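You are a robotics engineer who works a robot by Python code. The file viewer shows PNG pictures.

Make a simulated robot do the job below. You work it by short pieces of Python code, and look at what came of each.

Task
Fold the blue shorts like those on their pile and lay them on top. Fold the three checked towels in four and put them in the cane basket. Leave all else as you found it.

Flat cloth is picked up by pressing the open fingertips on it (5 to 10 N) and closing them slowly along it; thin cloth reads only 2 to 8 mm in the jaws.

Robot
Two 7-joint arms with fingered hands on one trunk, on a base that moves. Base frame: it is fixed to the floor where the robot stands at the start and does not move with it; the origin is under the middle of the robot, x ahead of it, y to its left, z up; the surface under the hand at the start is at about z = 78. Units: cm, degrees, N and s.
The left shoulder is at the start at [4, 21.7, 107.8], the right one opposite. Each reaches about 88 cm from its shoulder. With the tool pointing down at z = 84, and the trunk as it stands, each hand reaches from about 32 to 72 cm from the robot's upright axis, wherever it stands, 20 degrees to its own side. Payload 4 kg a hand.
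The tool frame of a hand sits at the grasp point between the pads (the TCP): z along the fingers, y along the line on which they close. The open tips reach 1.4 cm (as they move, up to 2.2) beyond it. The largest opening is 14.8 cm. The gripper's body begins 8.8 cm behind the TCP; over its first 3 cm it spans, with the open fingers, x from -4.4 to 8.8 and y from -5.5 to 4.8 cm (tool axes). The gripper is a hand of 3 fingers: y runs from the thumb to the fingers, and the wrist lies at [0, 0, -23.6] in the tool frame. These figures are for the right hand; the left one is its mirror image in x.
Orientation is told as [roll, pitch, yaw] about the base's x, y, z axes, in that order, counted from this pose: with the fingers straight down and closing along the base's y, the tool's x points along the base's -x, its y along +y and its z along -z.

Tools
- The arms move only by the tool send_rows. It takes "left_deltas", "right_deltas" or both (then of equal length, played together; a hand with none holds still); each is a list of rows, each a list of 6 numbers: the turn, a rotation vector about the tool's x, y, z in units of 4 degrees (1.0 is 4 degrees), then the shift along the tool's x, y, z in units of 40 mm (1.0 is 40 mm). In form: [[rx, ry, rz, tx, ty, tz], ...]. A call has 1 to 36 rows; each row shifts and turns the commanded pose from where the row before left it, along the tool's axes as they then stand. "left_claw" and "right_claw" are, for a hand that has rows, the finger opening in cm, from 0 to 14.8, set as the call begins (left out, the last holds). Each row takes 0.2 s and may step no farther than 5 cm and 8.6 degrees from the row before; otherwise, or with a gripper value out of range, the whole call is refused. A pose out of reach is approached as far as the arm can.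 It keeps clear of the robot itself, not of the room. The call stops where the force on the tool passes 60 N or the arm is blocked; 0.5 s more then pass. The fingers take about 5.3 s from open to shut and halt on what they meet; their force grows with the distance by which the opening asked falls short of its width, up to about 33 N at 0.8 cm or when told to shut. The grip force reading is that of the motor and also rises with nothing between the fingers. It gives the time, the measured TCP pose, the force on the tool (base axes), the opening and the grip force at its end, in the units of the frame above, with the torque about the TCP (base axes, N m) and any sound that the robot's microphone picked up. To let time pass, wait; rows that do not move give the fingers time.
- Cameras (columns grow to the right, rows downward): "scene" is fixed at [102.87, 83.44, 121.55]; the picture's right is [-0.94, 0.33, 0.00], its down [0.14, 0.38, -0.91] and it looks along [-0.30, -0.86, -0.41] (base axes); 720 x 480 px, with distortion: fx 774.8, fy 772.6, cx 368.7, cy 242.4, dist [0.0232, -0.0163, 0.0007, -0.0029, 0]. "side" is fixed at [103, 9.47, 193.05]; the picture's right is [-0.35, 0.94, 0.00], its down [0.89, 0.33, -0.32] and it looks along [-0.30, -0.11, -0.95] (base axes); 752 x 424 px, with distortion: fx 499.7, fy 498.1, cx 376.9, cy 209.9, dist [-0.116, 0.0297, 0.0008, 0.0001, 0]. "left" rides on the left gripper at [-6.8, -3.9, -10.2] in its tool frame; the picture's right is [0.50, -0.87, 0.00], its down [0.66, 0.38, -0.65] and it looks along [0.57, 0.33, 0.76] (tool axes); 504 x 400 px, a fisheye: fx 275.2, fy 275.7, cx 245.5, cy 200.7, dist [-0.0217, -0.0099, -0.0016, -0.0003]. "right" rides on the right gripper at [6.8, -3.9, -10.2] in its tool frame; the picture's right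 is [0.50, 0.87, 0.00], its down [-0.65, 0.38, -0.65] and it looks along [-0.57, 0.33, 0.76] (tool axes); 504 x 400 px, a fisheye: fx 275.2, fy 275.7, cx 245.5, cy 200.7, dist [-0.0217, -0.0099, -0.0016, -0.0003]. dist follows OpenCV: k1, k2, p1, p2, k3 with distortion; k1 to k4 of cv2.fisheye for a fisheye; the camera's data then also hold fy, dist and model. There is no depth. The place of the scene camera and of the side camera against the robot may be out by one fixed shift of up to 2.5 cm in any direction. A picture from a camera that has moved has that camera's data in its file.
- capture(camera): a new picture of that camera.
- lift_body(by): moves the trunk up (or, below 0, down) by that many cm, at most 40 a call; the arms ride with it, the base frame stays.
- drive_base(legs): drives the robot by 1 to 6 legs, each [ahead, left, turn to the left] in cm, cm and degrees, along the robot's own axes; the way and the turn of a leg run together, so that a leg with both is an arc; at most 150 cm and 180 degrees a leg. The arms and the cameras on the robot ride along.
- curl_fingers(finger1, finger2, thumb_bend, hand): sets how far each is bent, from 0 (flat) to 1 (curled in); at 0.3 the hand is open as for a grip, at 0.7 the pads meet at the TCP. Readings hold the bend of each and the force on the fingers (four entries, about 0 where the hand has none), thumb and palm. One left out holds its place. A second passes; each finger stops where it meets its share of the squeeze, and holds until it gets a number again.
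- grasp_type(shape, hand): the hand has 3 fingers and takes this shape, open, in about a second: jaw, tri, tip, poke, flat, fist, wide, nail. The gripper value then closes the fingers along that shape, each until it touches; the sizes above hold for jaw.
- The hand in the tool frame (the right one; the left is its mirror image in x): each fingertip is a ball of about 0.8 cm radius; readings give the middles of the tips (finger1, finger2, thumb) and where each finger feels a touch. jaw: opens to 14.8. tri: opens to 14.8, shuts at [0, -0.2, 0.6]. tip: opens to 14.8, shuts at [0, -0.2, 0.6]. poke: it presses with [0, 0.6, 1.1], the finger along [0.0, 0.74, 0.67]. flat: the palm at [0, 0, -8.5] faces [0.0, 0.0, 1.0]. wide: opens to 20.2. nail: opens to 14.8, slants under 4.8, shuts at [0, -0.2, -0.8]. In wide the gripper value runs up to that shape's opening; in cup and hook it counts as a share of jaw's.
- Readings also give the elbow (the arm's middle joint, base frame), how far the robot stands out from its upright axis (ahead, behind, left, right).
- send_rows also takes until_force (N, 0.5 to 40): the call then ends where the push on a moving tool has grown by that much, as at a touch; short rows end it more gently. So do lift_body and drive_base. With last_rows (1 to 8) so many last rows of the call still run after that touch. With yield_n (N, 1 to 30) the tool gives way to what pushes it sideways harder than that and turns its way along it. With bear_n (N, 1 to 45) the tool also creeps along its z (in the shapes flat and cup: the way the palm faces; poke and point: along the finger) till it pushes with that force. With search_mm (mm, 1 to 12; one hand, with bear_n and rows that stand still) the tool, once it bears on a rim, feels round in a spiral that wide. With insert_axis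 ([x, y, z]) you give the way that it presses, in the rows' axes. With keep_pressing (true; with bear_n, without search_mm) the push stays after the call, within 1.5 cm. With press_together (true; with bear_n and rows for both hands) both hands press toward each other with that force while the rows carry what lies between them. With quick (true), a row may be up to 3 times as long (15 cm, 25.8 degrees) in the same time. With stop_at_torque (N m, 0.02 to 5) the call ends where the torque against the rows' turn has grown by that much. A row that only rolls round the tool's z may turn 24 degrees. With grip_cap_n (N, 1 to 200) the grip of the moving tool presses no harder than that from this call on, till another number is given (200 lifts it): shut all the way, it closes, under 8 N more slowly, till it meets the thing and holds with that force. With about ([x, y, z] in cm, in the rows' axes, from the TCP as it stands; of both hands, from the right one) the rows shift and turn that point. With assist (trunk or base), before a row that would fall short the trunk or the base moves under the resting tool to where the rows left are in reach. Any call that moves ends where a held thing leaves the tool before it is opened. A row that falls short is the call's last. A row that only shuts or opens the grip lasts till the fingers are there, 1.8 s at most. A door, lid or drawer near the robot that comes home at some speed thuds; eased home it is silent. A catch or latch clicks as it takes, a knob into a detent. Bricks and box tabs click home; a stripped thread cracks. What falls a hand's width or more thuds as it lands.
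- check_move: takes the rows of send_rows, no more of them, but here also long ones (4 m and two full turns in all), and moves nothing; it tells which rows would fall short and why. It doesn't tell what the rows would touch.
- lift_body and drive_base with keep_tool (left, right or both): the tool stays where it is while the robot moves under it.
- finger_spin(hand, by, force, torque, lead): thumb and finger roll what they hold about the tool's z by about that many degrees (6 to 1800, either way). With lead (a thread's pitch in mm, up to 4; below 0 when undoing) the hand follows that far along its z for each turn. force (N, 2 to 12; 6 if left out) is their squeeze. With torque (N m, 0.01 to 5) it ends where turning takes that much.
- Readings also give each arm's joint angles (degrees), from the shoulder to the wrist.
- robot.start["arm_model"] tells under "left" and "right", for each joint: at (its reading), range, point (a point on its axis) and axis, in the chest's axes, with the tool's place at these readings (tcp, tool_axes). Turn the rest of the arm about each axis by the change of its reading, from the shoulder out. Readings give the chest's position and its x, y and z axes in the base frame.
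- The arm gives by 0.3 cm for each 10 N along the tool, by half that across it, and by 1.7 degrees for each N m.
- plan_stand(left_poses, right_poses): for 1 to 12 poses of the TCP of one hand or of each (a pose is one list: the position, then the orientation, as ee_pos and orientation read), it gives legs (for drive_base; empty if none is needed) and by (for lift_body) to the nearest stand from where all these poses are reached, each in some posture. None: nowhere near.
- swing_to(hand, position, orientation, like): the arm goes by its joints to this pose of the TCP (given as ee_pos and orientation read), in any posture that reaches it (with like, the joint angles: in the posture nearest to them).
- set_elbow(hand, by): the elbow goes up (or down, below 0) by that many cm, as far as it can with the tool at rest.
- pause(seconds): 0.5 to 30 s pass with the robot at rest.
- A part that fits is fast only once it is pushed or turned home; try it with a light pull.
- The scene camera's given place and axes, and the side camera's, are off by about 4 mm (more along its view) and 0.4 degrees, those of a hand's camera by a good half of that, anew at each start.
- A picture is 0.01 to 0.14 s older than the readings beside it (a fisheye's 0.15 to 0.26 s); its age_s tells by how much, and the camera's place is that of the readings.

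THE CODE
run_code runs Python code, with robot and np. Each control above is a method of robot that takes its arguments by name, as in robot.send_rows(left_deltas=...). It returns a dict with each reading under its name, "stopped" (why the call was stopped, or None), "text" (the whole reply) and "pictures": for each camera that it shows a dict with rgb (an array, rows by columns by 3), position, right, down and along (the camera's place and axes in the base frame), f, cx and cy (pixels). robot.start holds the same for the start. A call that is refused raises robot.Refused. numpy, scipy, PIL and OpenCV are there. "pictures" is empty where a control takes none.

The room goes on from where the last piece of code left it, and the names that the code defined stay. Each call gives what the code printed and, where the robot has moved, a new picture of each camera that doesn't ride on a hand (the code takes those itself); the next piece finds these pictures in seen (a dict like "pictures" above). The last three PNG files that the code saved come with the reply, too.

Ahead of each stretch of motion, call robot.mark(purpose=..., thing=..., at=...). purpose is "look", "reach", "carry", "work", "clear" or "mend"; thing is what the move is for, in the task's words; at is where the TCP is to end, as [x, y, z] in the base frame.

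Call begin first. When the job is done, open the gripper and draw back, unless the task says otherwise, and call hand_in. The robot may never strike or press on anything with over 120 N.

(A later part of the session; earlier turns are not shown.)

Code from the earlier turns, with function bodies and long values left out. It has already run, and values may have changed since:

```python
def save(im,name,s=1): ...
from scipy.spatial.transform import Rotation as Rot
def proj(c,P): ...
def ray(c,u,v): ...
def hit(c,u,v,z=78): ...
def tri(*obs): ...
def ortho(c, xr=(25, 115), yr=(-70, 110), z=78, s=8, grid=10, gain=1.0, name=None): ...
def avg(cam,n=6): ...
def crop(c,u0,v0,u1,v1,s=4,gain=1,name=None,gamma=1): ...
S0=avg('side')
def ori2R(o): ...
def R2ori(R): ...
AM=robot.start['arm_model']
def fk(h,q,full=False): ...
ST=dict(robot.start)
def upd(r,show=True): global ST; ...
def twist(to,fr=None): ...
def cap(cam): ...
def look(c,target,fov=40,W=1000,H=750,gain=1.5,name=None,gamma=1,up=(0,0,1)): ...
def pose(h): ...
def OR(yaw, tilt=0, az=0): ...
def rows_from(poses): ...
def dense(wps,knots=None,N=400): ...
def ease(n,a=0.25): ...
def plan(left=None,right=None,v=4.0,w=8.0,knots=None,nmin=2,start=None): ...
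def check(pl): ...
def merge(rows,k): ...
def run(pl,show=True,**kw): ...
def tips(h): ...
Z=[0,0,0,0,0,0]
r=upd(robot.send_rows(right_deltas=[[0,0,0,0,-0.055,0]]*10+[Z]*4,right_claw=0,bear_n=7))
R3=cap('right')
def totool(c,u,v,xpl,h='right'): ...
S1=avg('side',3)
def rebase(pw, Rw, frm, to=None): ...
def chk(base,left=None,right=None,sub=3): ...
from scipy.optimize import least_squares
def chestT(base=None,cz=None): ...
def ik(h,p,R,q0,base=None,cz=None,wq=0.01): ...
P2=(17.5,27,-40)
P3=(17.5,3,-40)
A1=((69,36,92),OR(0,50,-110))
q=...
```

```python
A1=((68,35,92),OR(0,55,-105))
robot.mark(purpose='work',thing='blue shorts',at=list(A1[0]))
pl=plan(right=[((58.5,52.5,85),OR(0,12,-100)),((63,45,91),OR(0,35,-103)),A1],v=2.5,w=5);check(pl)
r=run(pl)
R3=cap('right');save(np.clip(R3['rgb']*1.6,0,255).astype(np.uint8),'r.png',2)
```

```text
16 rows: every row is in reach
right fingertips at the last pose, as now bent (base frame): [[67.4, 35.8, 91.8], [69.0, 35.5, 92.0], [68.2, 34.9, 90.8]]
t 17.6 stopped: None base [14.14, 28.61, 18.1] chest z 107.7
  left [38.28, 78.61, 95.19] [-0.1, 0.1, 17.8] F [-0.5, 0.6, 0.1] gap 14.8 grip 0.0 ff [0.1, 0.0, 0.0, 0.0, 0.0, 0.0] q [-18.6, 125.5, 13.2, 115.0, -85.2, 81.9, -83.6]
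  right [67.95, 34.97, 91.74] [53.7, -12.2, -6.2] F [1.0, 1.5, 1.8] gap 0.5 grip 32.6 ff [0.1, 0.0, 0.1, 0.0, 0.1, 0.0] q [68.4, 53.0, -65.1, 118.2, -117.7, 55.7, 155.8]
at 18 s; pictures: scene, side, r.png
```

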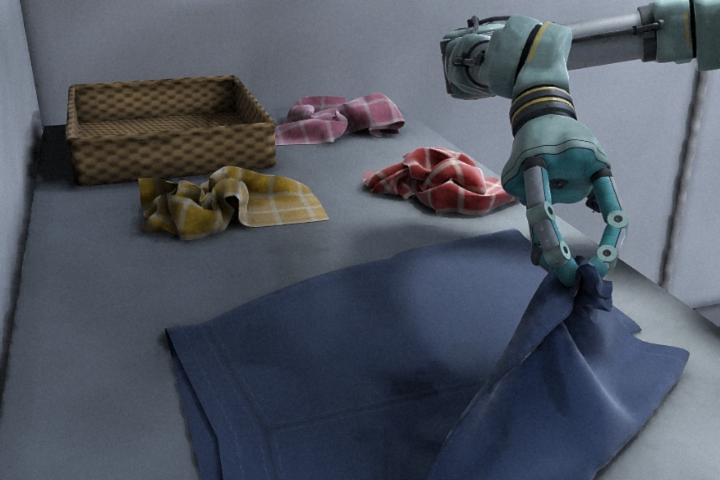

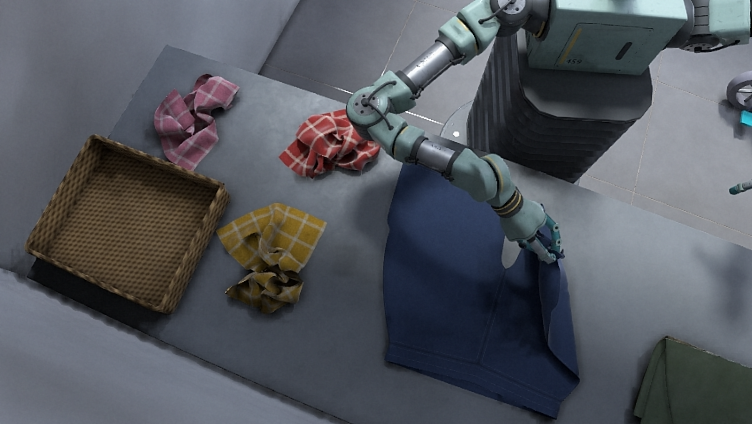

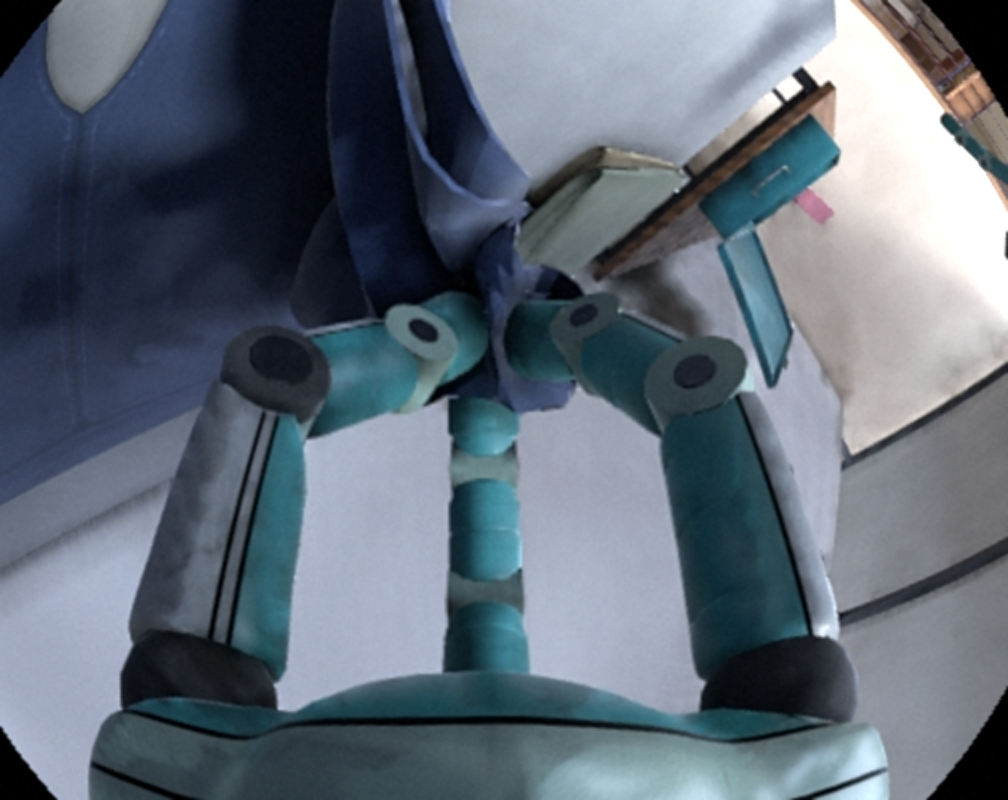

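```python
P2=(17.5,29,-37)
pw,Rw=rebase((94.5,46.5,94),OR(0),P2);print(pw,R2ori(Rw))
q,e,pts=ik('left',pw,Rw,[110,55,-110,45,-105,110,-105]);print(q,e,pts[3])
robot.mark(purpose='reach',thing='blue shorts',at=[94.5,46.5,94])
r=upd(robot.swing_to(hand='left',position=[float(x) for x in pw],orientation=[float(x) for x in R2ori(Rw)],like=[float(x) for x in q]))
print(twist(P2))
chk(P2,left=[((94.5,46.5,94),OR(0)),((94.5,46.5,79.7),OR(0))],right=[A1,A1]);
```

```text
[ 43.84 101.77  94.  ] [ 0.   0.  55.1]
[ 113.6    57.37 -117.84   46.2  -113.39  114.08 -104.48] 0.0003929106932940943 [ 21.88  84.66 115.28]
t 24.0 stopped: None base [14.14, 28.61, 18.1] chest z 107.74
  left [43.83, 101.74, 93.92] [-0.1, 0.1, 55.0] F [0.6, -0.3, 0.3] gap 14.8 grip 0.0 ff [0.0, 0.0, 0.0, 0.1, 0.0, 0.0] q [114.2, 58.8, -116.8, 48.7, -114.9, 114.7, -103.3]
  right [67.94, 35.01, 91.71] [53.7, -12.2, -6.1] F [-0.1, 1.5, 2.4] gap 0.5 grip 32.8 ff [0.0, 0.0, 0.0, 0.0, 0.0, 0.1] q [68.7, 53.2, -65.7, 118.3, -117.6, 55.2, 156.0]
[3.3790827818623224, 0.9734553040472005, -55.1]
every row is in reach
left fingertips at the last pose, as now bent (base frame): [[44.5, 110.0, 79.2], [36.4, 98.4, 79.2], [50.6, 97.2, 79.2]]
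right fingertips at the last pose, as now bent (base frame): [[37.4, 73.7, 92.2], [38.5, 74.6, 92.4], [38.5, 73.7, 91.2]]
at 24 s; pictures: scene, side
```

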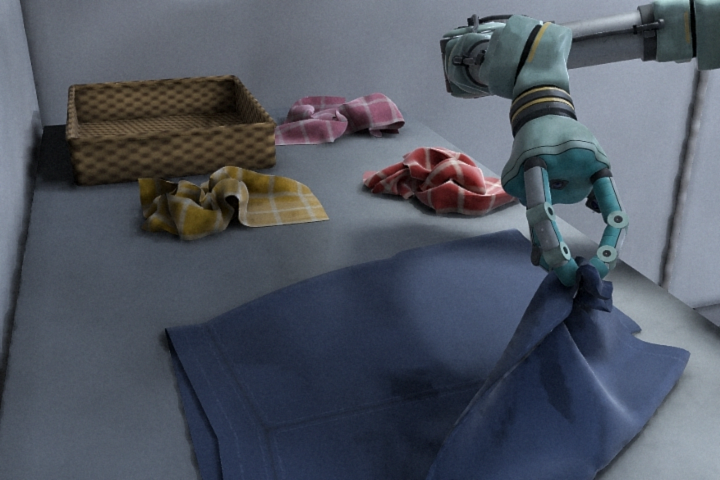

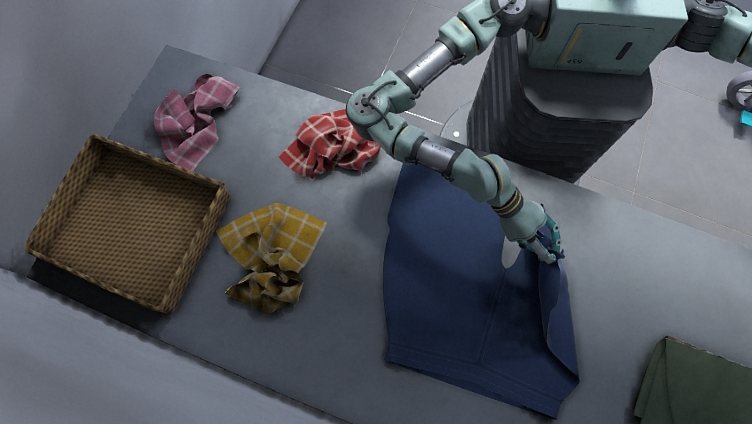

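```python
SOFF=np.array([0.7,-0.3,0])
def side(n=3):
    c=avg('side',n);c['position']=c['position']+SOFF;return c
S2=side()
b=ST['robot x, y, heading']
for z in (86,90):
    out=[]
    for uv in [(521,92),(530,108),(546,115),(600,118),(632,120),(647,113),(653,75)]:
        d=hit(S2,*uv,z)[:2]-b[:2];a=np.radians(b[2]);d=np.array([[np.cos(a),np.sin(a)],[-np.sin(a),np.cos(a)]])@d
        out.append((*d.round(1),round(np.hypot(*d),1)))
    print(z,np.array(out))
crop(S2,440,0,700,200,4,2.2,'a.png')
L1=cap('left');save(np.clip(L1['rgb']*1.5,0,255).astype(np.uint8),'l.png',2)
```

```text
86 [[ 10.6 -13.3  17. ]
 [ 15.  -11.3  18.8]
 [ 16.8  -7.4  18.3]
 [ 16.8   6.3  17.9]
 [ 16.8  14.7  22.3]
 [ 14.5  19.   23.9]
 [  2.9  22.5  22.6]]
90 [[ 13.1 -14.5  19.6]
 [ 17.4 -12.6  21.5]
 [ 19.1  -8.9  21.1]
 [ 19.1   4.4  19.6]
 [ 19.1  12.4  22.8]
 [ 16.9  16.5  23.6]
 [  5.7  19.9  20.7]]
at 24 s; pictures: a.png, l.png
```

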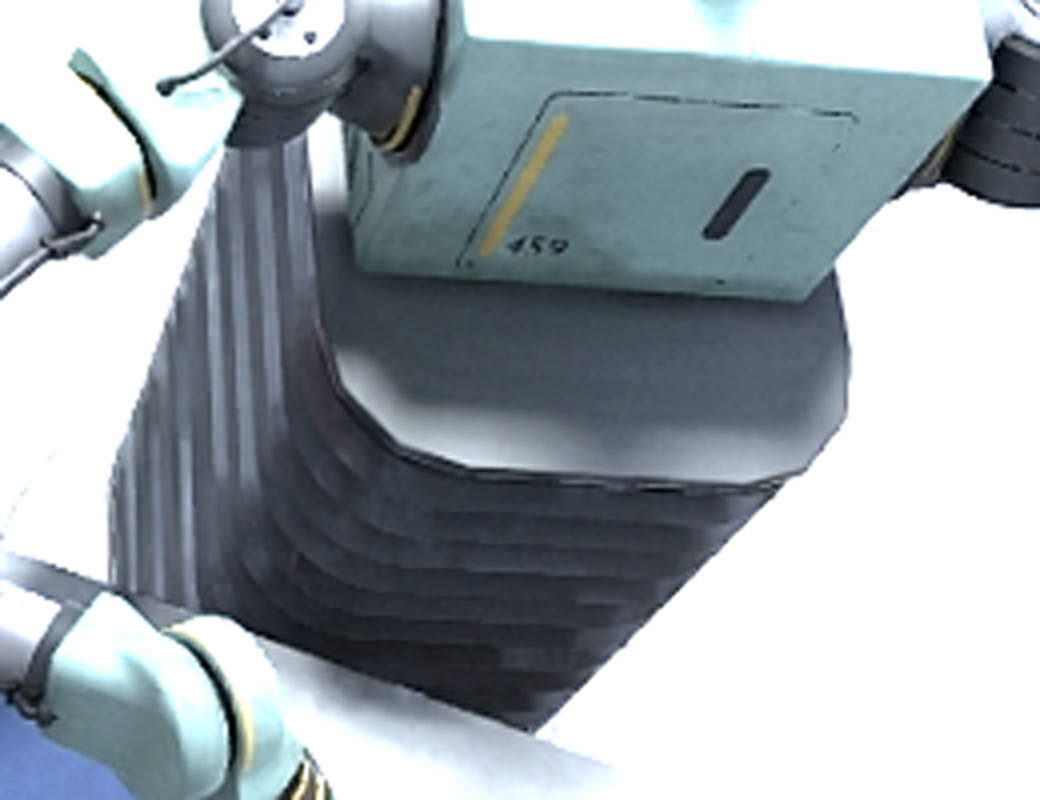

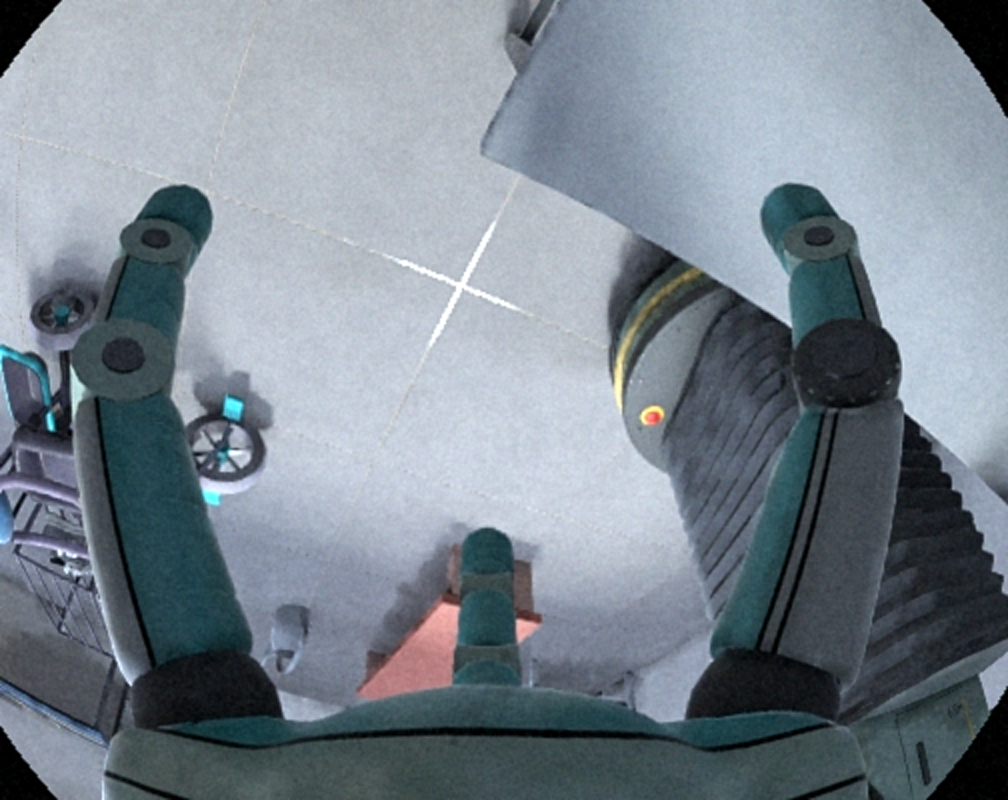

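```python
print('table corner',hit(L1,240.5,76,78),'foot',hit(L1,254,20,3))
r=upd(robot.drive_base(legs=[twist((17.3,29,-37))],keep_tool='right'))
L2=avg('left',2);save(np.clip(L2['rgb']*1.8,0,255).astype(np.uint8),'l.png',2)
```

```text
table corner [ 44.5  102.62  78.  ] foot [ 47.8  100.17   3.  ]
t 32.4 stopped: None base [17.14, 29.03, -37.0] chest z 107.65
  left [94.08, 47.03, 94.0] [-0.2, 0.1, 0.5] F [0.1, 0.1, 0.3] gap 14.8 grip 0.1 ff [0.0, 0.0, 0.1, 0.0, 0.0, 0.0] q [114.7, 58.7, -116.9, 49.0, -115.1, 115.1, -103.1]
  right [68.02, 35.41, 91.65] [53.8, -11.9, -6.1] F [0.5, 1.6, 1.4] gap 0.5 grip 33.6 ff [0.0, 0.1, 0.0, 0.0, 0.0, 0.0] q [76.8, -14.9, -75.8, 72.2, -96.9, 63.9, 113.0]
at 33 s; pictures: scene, side, l.png
```

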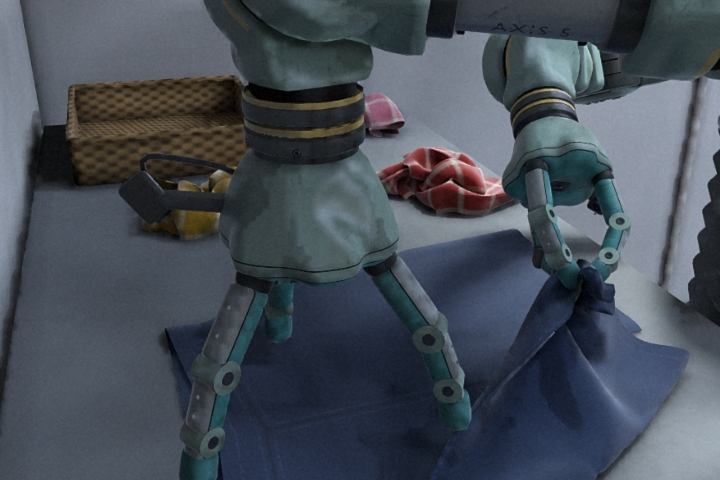

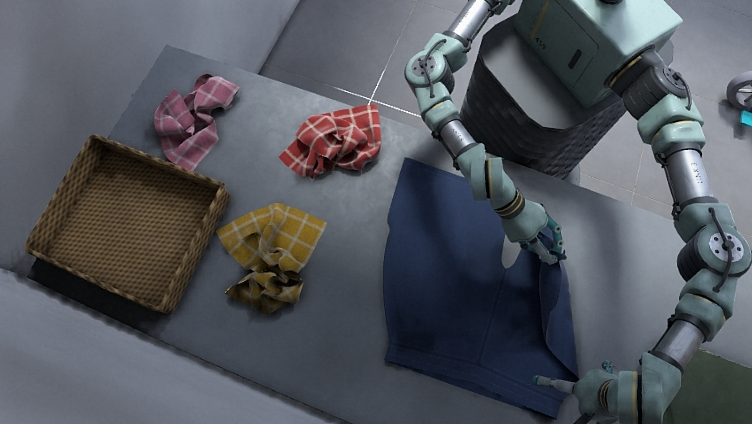

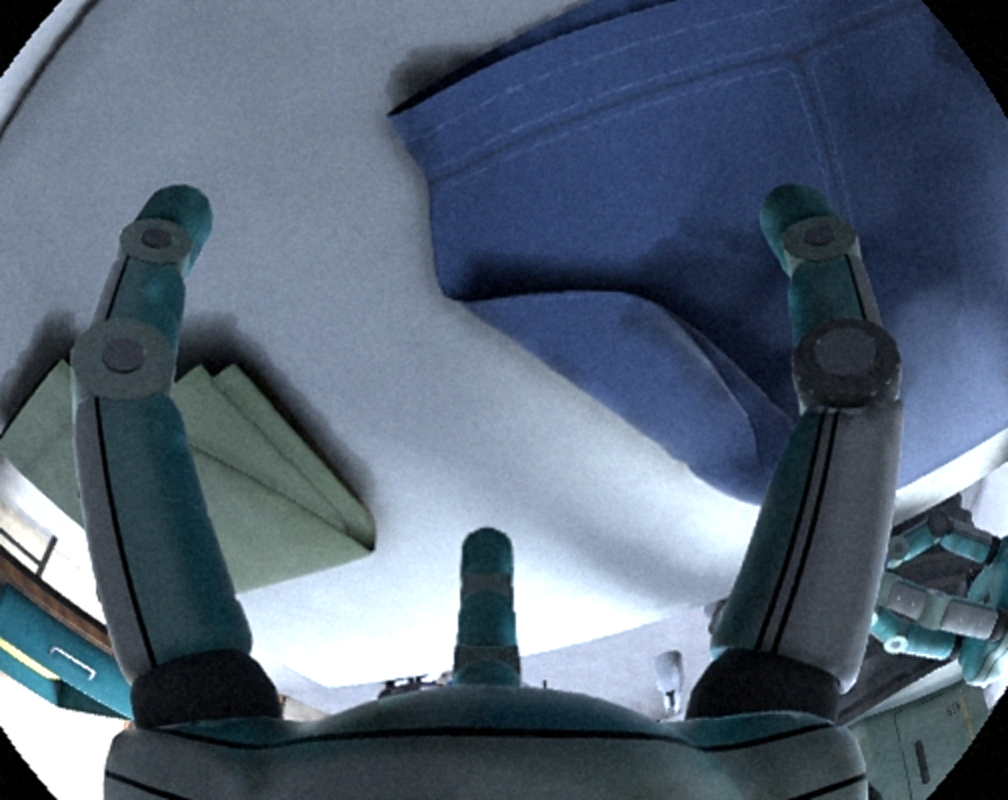

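```python
print('waist corner',tri((L2,194.5,57.5),(S2,556,418.5)),hit(L2,194.5,57.5,79.5))
ortho(L2,xr=(70,110),yr=(25,100),z=78.6,s=18,gain=2,grid=5,name='a.png')
# pile corners
print('pile near right',tri((L2,187,275),(S0,666,338.5)))
print('leg corner low',tri((L2,117,182),(S0,633.3,414.5)))
```

```text
waist corner (array([98.93, 50.27, 75.71]), [0.10544785999180563, 0.10544785999179396]) [99.1  49.37 79.5 ]
pile near right (array([73.43, 69.38, 79.78]), [0.19947838791388464, 0.1994783879138955])
leg corner low (array([92.27, 65.96, 79.07]), [0.2638916486445684, 0.2638916486445715])
at 33 s; pictures: a.png
```

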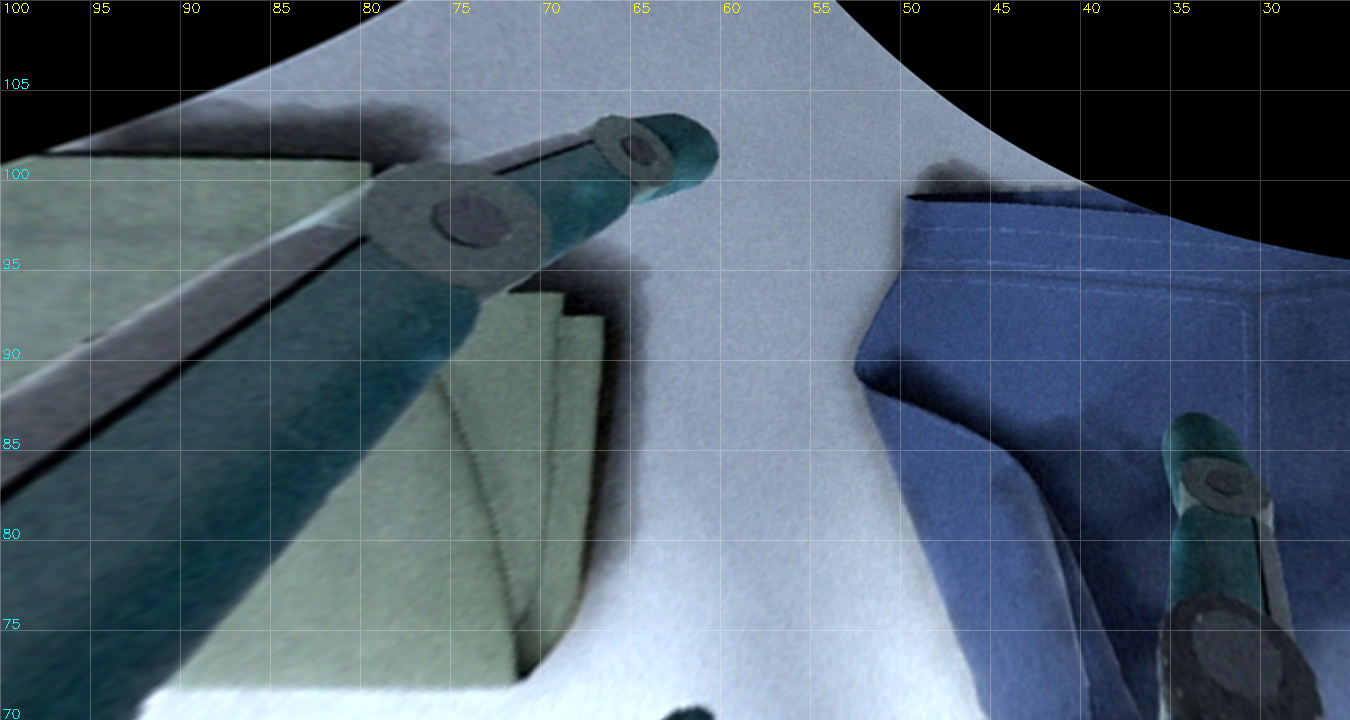

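```python
def tl(h,d):
    p,R=pose(h);return [0,0,0]+[float(x) for x in R.T@np.array(d,float)/4]
robot.mark(purpose='reach',thing='blue shorts',at=[95.3,46.8,79.8])
pl=plan(left=[((95.3,46.8,82.2),OR(0))],v=1.2,nmin=17)
r=run(pl,left_claw=4.5)
L3=cap('left');save(np.clip(L3['rgb']*1.8,0,255).astype(np.uint8),'l0.png',2)
print(tips('left'),hit(L3,245,200,78.5))
ortho(L3,xr=(85,105),yr=(38,58),z=78.8,s=36,gain=2,grid=2,name='a.png');
```

```text
t 36.5 stopped: None base [17.14, 29.03, -37.0] chest z 107.65
  left [95.34, 46.86, 82.2] [-0.1, 0.2, 0.0] F [-0.6, 0.0, 0.8] gap 4.48 grip 0.0 ff [0.0, 0.0, 0.1, 0.0, 0.0, 0.0] q [97.0, 58.6, -110.1, 46.2, -107.7, 98.8, -97.4]
  right [68.02, 35.4, 91.67] [53.8, -12.0, -6.1] F [0.8, 1.4, 1.0] gap 0.5 grip 32.8 ff [0.0, 0.1, 0.0, 0.0, 0.1, 0.0] q [76.9, -14.9, -75.8, 72.3, -96.9, 63.9, 113.1]
[[97.96 48.34 81.56]
 [92.77 48.37 81.52]
 [95.32 43.78 81.61]] [91.76 48.98 78.5 ]
at 37 s; pictures: scene, side, l0.png, a.png
```

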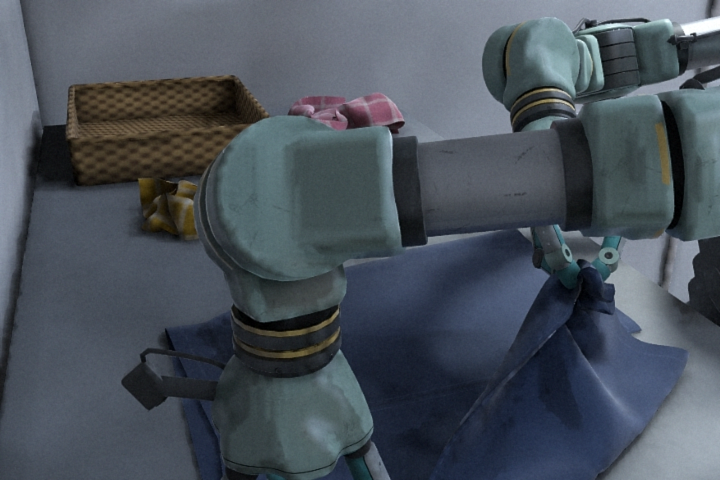

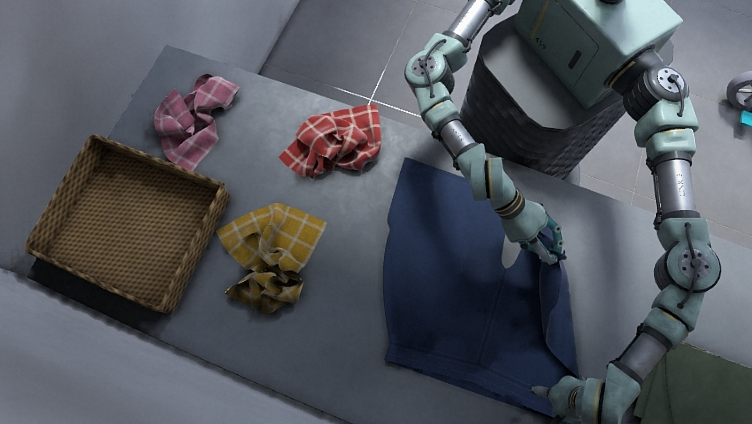

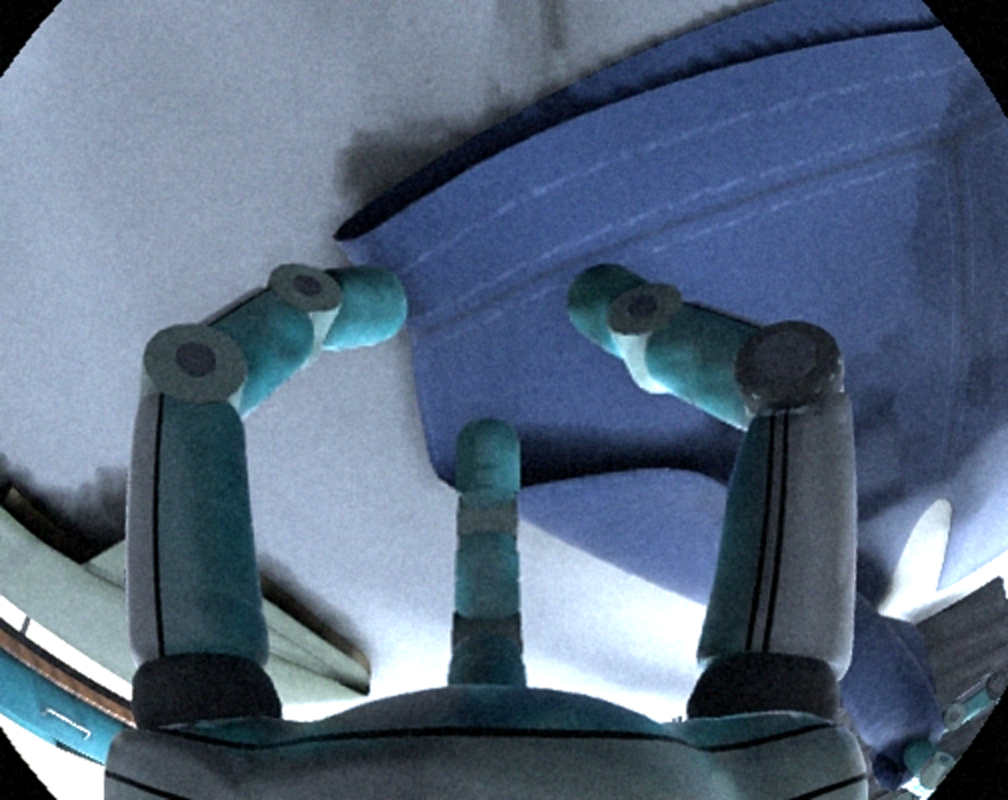

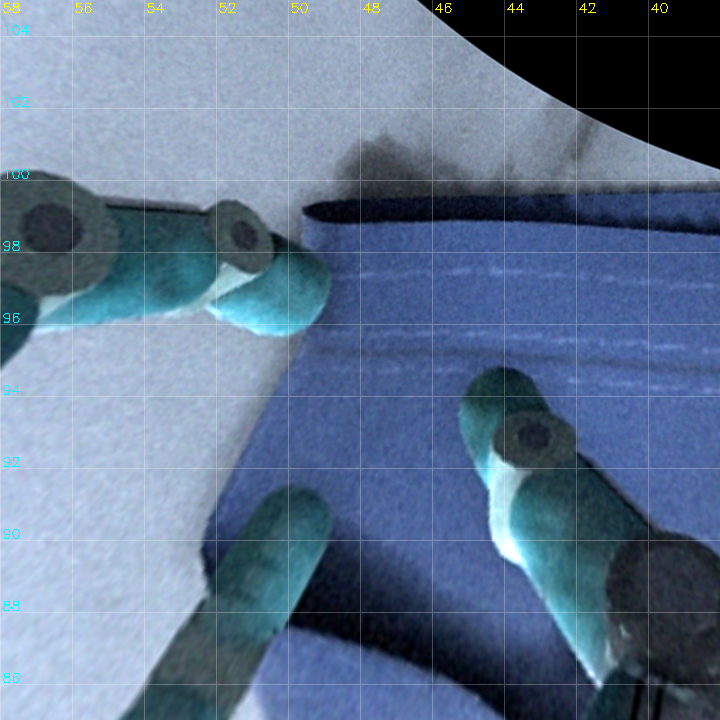

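```python
r=upd(robot.send_rows(left_deltas=[tl('left',(0,0,-0.5))]*3+[Z]*5,bear_n=7,keep_pressing=True))
if r['left_wrist_force'][2]>4:
    r=upd(robot.send_rows(left_deltas=[tl('left',(-0.14,-0.2,0))]*8+[Z]*3,left_claw=0,bear_n=7));print(r['left_fingertips'])
L3=cap('left');save(np.clip(L3['rgb']*1.8,0,255).astype(np.uint8),'l.png',2)
```

```text
t 38.9 stopped: None base [17.14, 29.03, -37.0] chest z 107.65
  left [95.39, 46.8, 79.7] [-0.1, -0.1, 0.0] F [0.5, 1.0, 7.8] gap 4.46 grip 0.0 ff [0.1, 0.0, 0.0, 0.0, 0.0, 0.1] q [93.1, 58.2, -108.7, 45.2, -106.1, 95.1, -96.2]
  right [67.97, 35.4, 91.7] [53.8, -12.0, -6.1] F [0.8, 1.7, 1.6] gap 0.52 grip 33.5 ff [0.0, 0.1, 0.1, 0.0, 0.0, 0.0] q [76.8, -15.0, -75.8, 72.0, -96.8, 64.0, 112.9]
t 41.4 stopped: None base [17.14, 29.03, -37.0] chest z 107.65
  left [94.25, 45.17, 79.73] [-0.3, -0.2, 0.0] F [0.7, 0.6, 6.5] gap 0.23 grip 32.9 ff [0.1, 0.1, 0.0, 0.1, 0.1, 0.0] q [94.0, 59.8, -108.4, 52.3, -107.5, 94.4, -90.4]
  right [67.98, 35.4, 91.7] [53.8, -12.0, -6.1] F [1.1, 1.6, 1.8] gap 0.52 grip 33.5 ff [0.0, 0.0, 0.0, 0.0, 0.0, 0.1] q [76.8, -15.0, -75.8, 72.1, -96.9, 64.0, 112.9]
[[-0.87, 0.72, 0.49], [0.75, 0.83, 0.46], [-0.04, -0.74, 0.64]]
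at 41 s; pictures: scene, side, l.png
```

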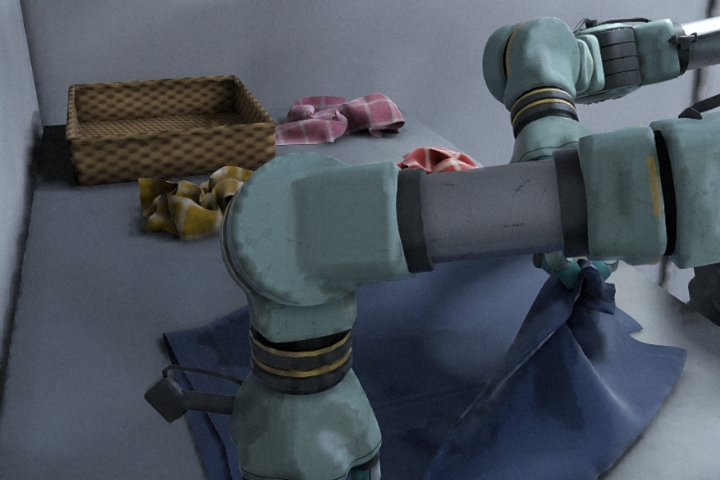

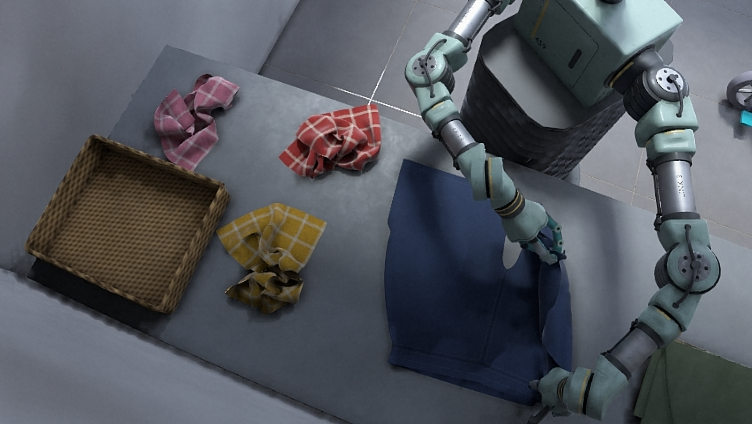

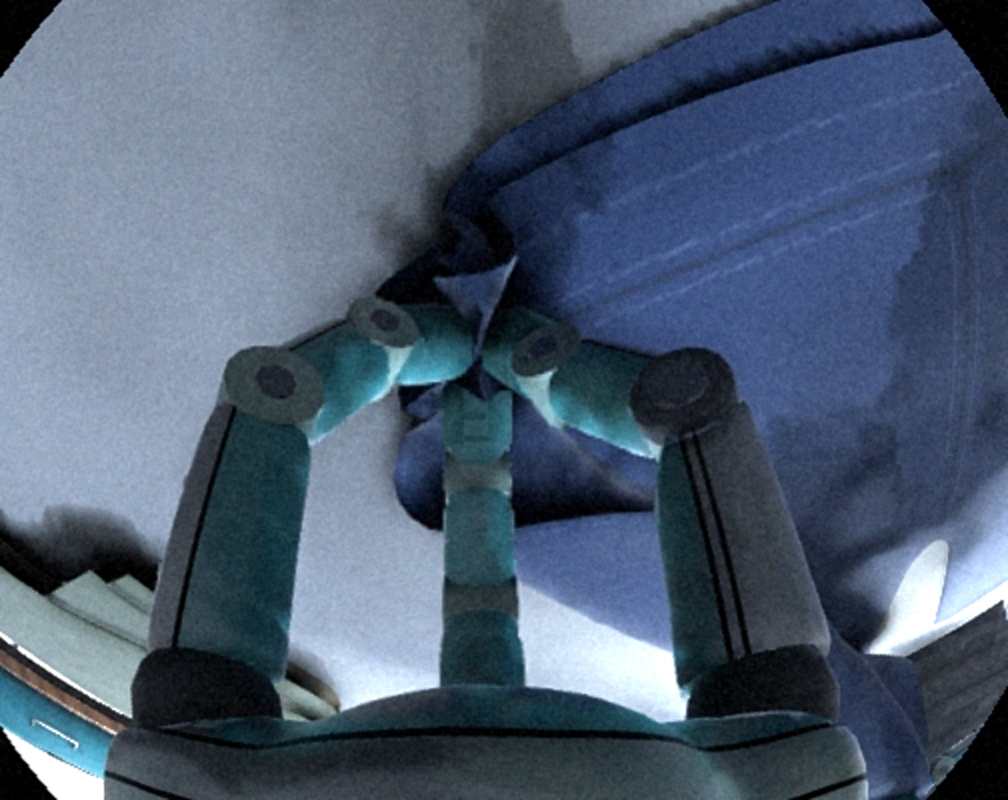

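```python
robot.mark(purpose='work',thing='blue shorts',at=[94,40.5,88])
B1=((94,40.3,88),OR(0,22,-100));A2=((61.5,37,99),OR(0,55,-100))
pl=plan(left=[((94.2,43.5,84),OR(0,8,-100)),B1],right=[((65,35.8,95.5),OR(0,55,-103)),A2],v=2,w=4,knots=[0,1,2]);check(pl)
r=run(pl)
S3=side();ortho(S3,xr=(42,105),yr=(-10,70),z=78.4,s=14,gain=1.8,grid=5,name='b.png')
L3=cap('left');save(np.clip(L3['rgb']*1.8,0,255).astype(np.uint8),'l.png',2)
R3=cap('right');save(np.clip(R3['rgb']*1.8,0,255).astype(np.uint8),'r.png',2)
```

```text
9 rows: every row is in reach
left fingertips at the last pose, as now bent (base frame): [[94.9, 41.1, 87.6], [93.2, 41.2, 87.5], [94.0, 39.9, 86.9]]
right fingertips at the last pose, as now bent (base frame): [[61.0, 37.8, 99.2], [62.4, 37.4, 99.2], [61.6, 36.9, 98.1]]
t 44.6 stopped: None base [17.14, 29.03, -37.0] chest z 107.65
  left [93.98, 40.24, 87.65] [22.1, -3.5, -0.7] F [-0.6, -0.1, -1.1] gap 0.25 grip 33.3 ff [0.1, 0.0, 0.0, 0.0, 0.1, 0.0] q [106.1, 45.5, -122.8, 54.8, -124.0, 111.9, -84.1]
  right [61.41, 36.91, 99.04] [54.7, -8.1, -4.2] F [1.5, 1.2, 1.2] gap 0.5 grip 32.8 ff [0.0, 0.1, 0.0, 0.0, 0.0, 0.1] q [83.0, -11.9, -72.3, 87.1, -96.8, 66.7, 128.6]
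at 45 s; pictures: scene, side, b.png, l.png, r.png
```

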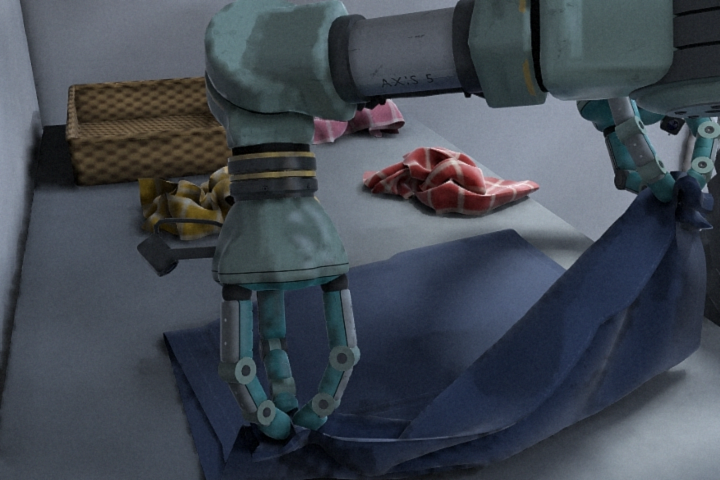

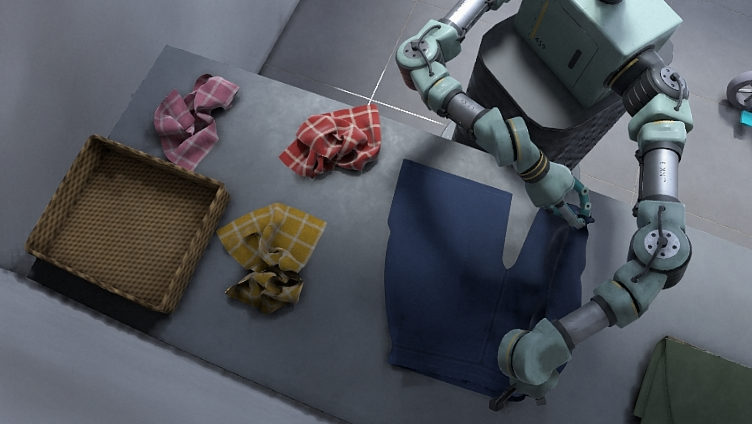

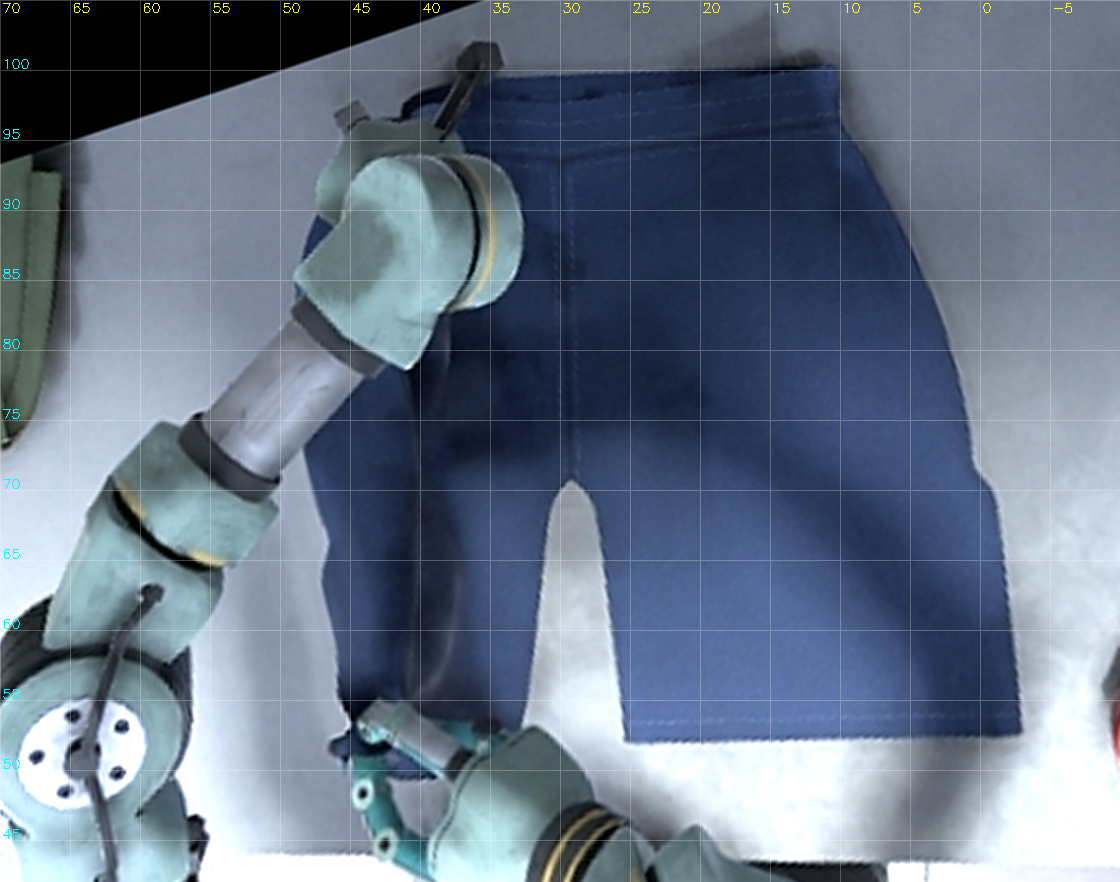

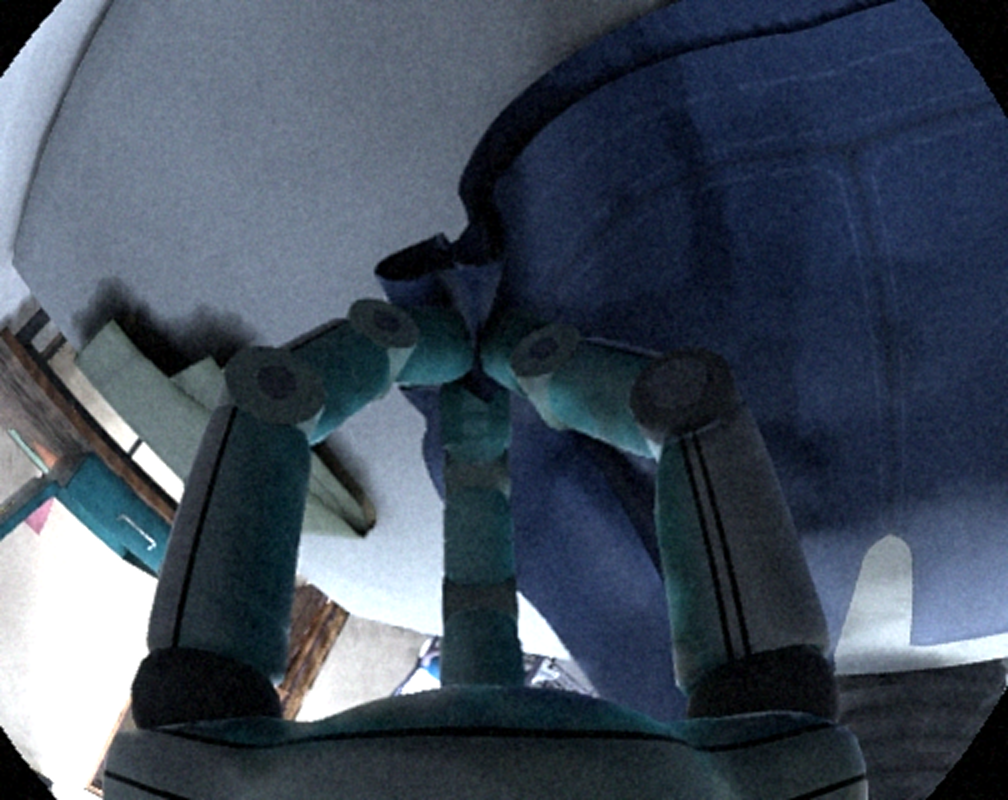

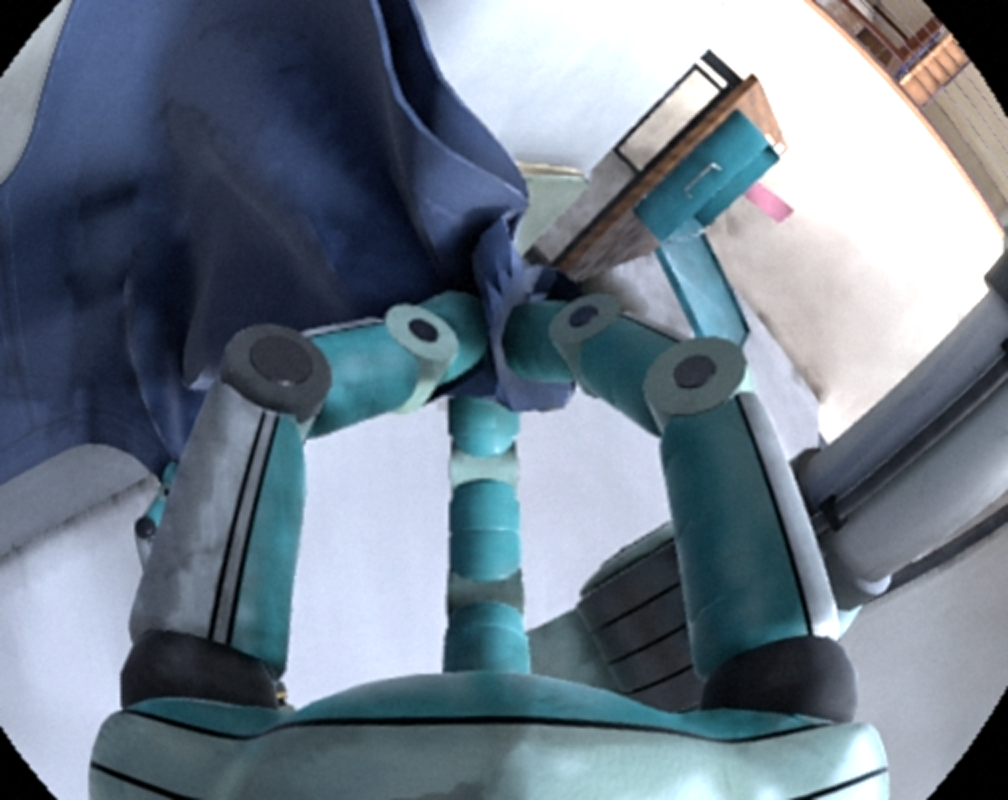

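```python
robot.mark(purpose='work',thing='blue shorts',at=[94,18,87.7])
r=upd(robot.drive_base(legs=[twist((17.1,7.0,-37))]))
S3=side();ortho(S3,xr=(42,105),yr=(-10,70),z=78.4,s=14,gain=1.8,grid=5,name='b.png')
L3=cap('left');save(np.clip(L3['rgb']*1.8,0,255).astype(np.uint8),'l.png',2)
R3=cap('right');save(np.clip(R3['rgb']*1.8,0,255).astype(np.uint8),'r.png',2)
```

```text
t 47.5 stopped: None base [17.83, 7.36, -36.8] chest z 107.65
  left [94.67, 18.76, 87.7] [22.1, -3.5, -0.8] F [-0.6, -0.2, -1.0] gap 0.25 grip 32.9 ff [0.0, 0.0, 0.0, 0.0, 0.1, 0.0] q [106.2, 45.7, -122.8, 55.1, -124.0, 112.0, -84.1]
  right [62.18, 15.47, 99.02] [54.6, -8.1, -4.3] F [0.7, 1.6, 1.4] gap 0.5 grip 32.7 ff [0.0, 0.1, 0.1, 0.1, 0.1, 0.0] q [83.0, -12.0, -72.3, 87.0, -96.8, 66.7, 128.5]
at 48 s; pictures: scene, side, b.png, l.png, r.png
```

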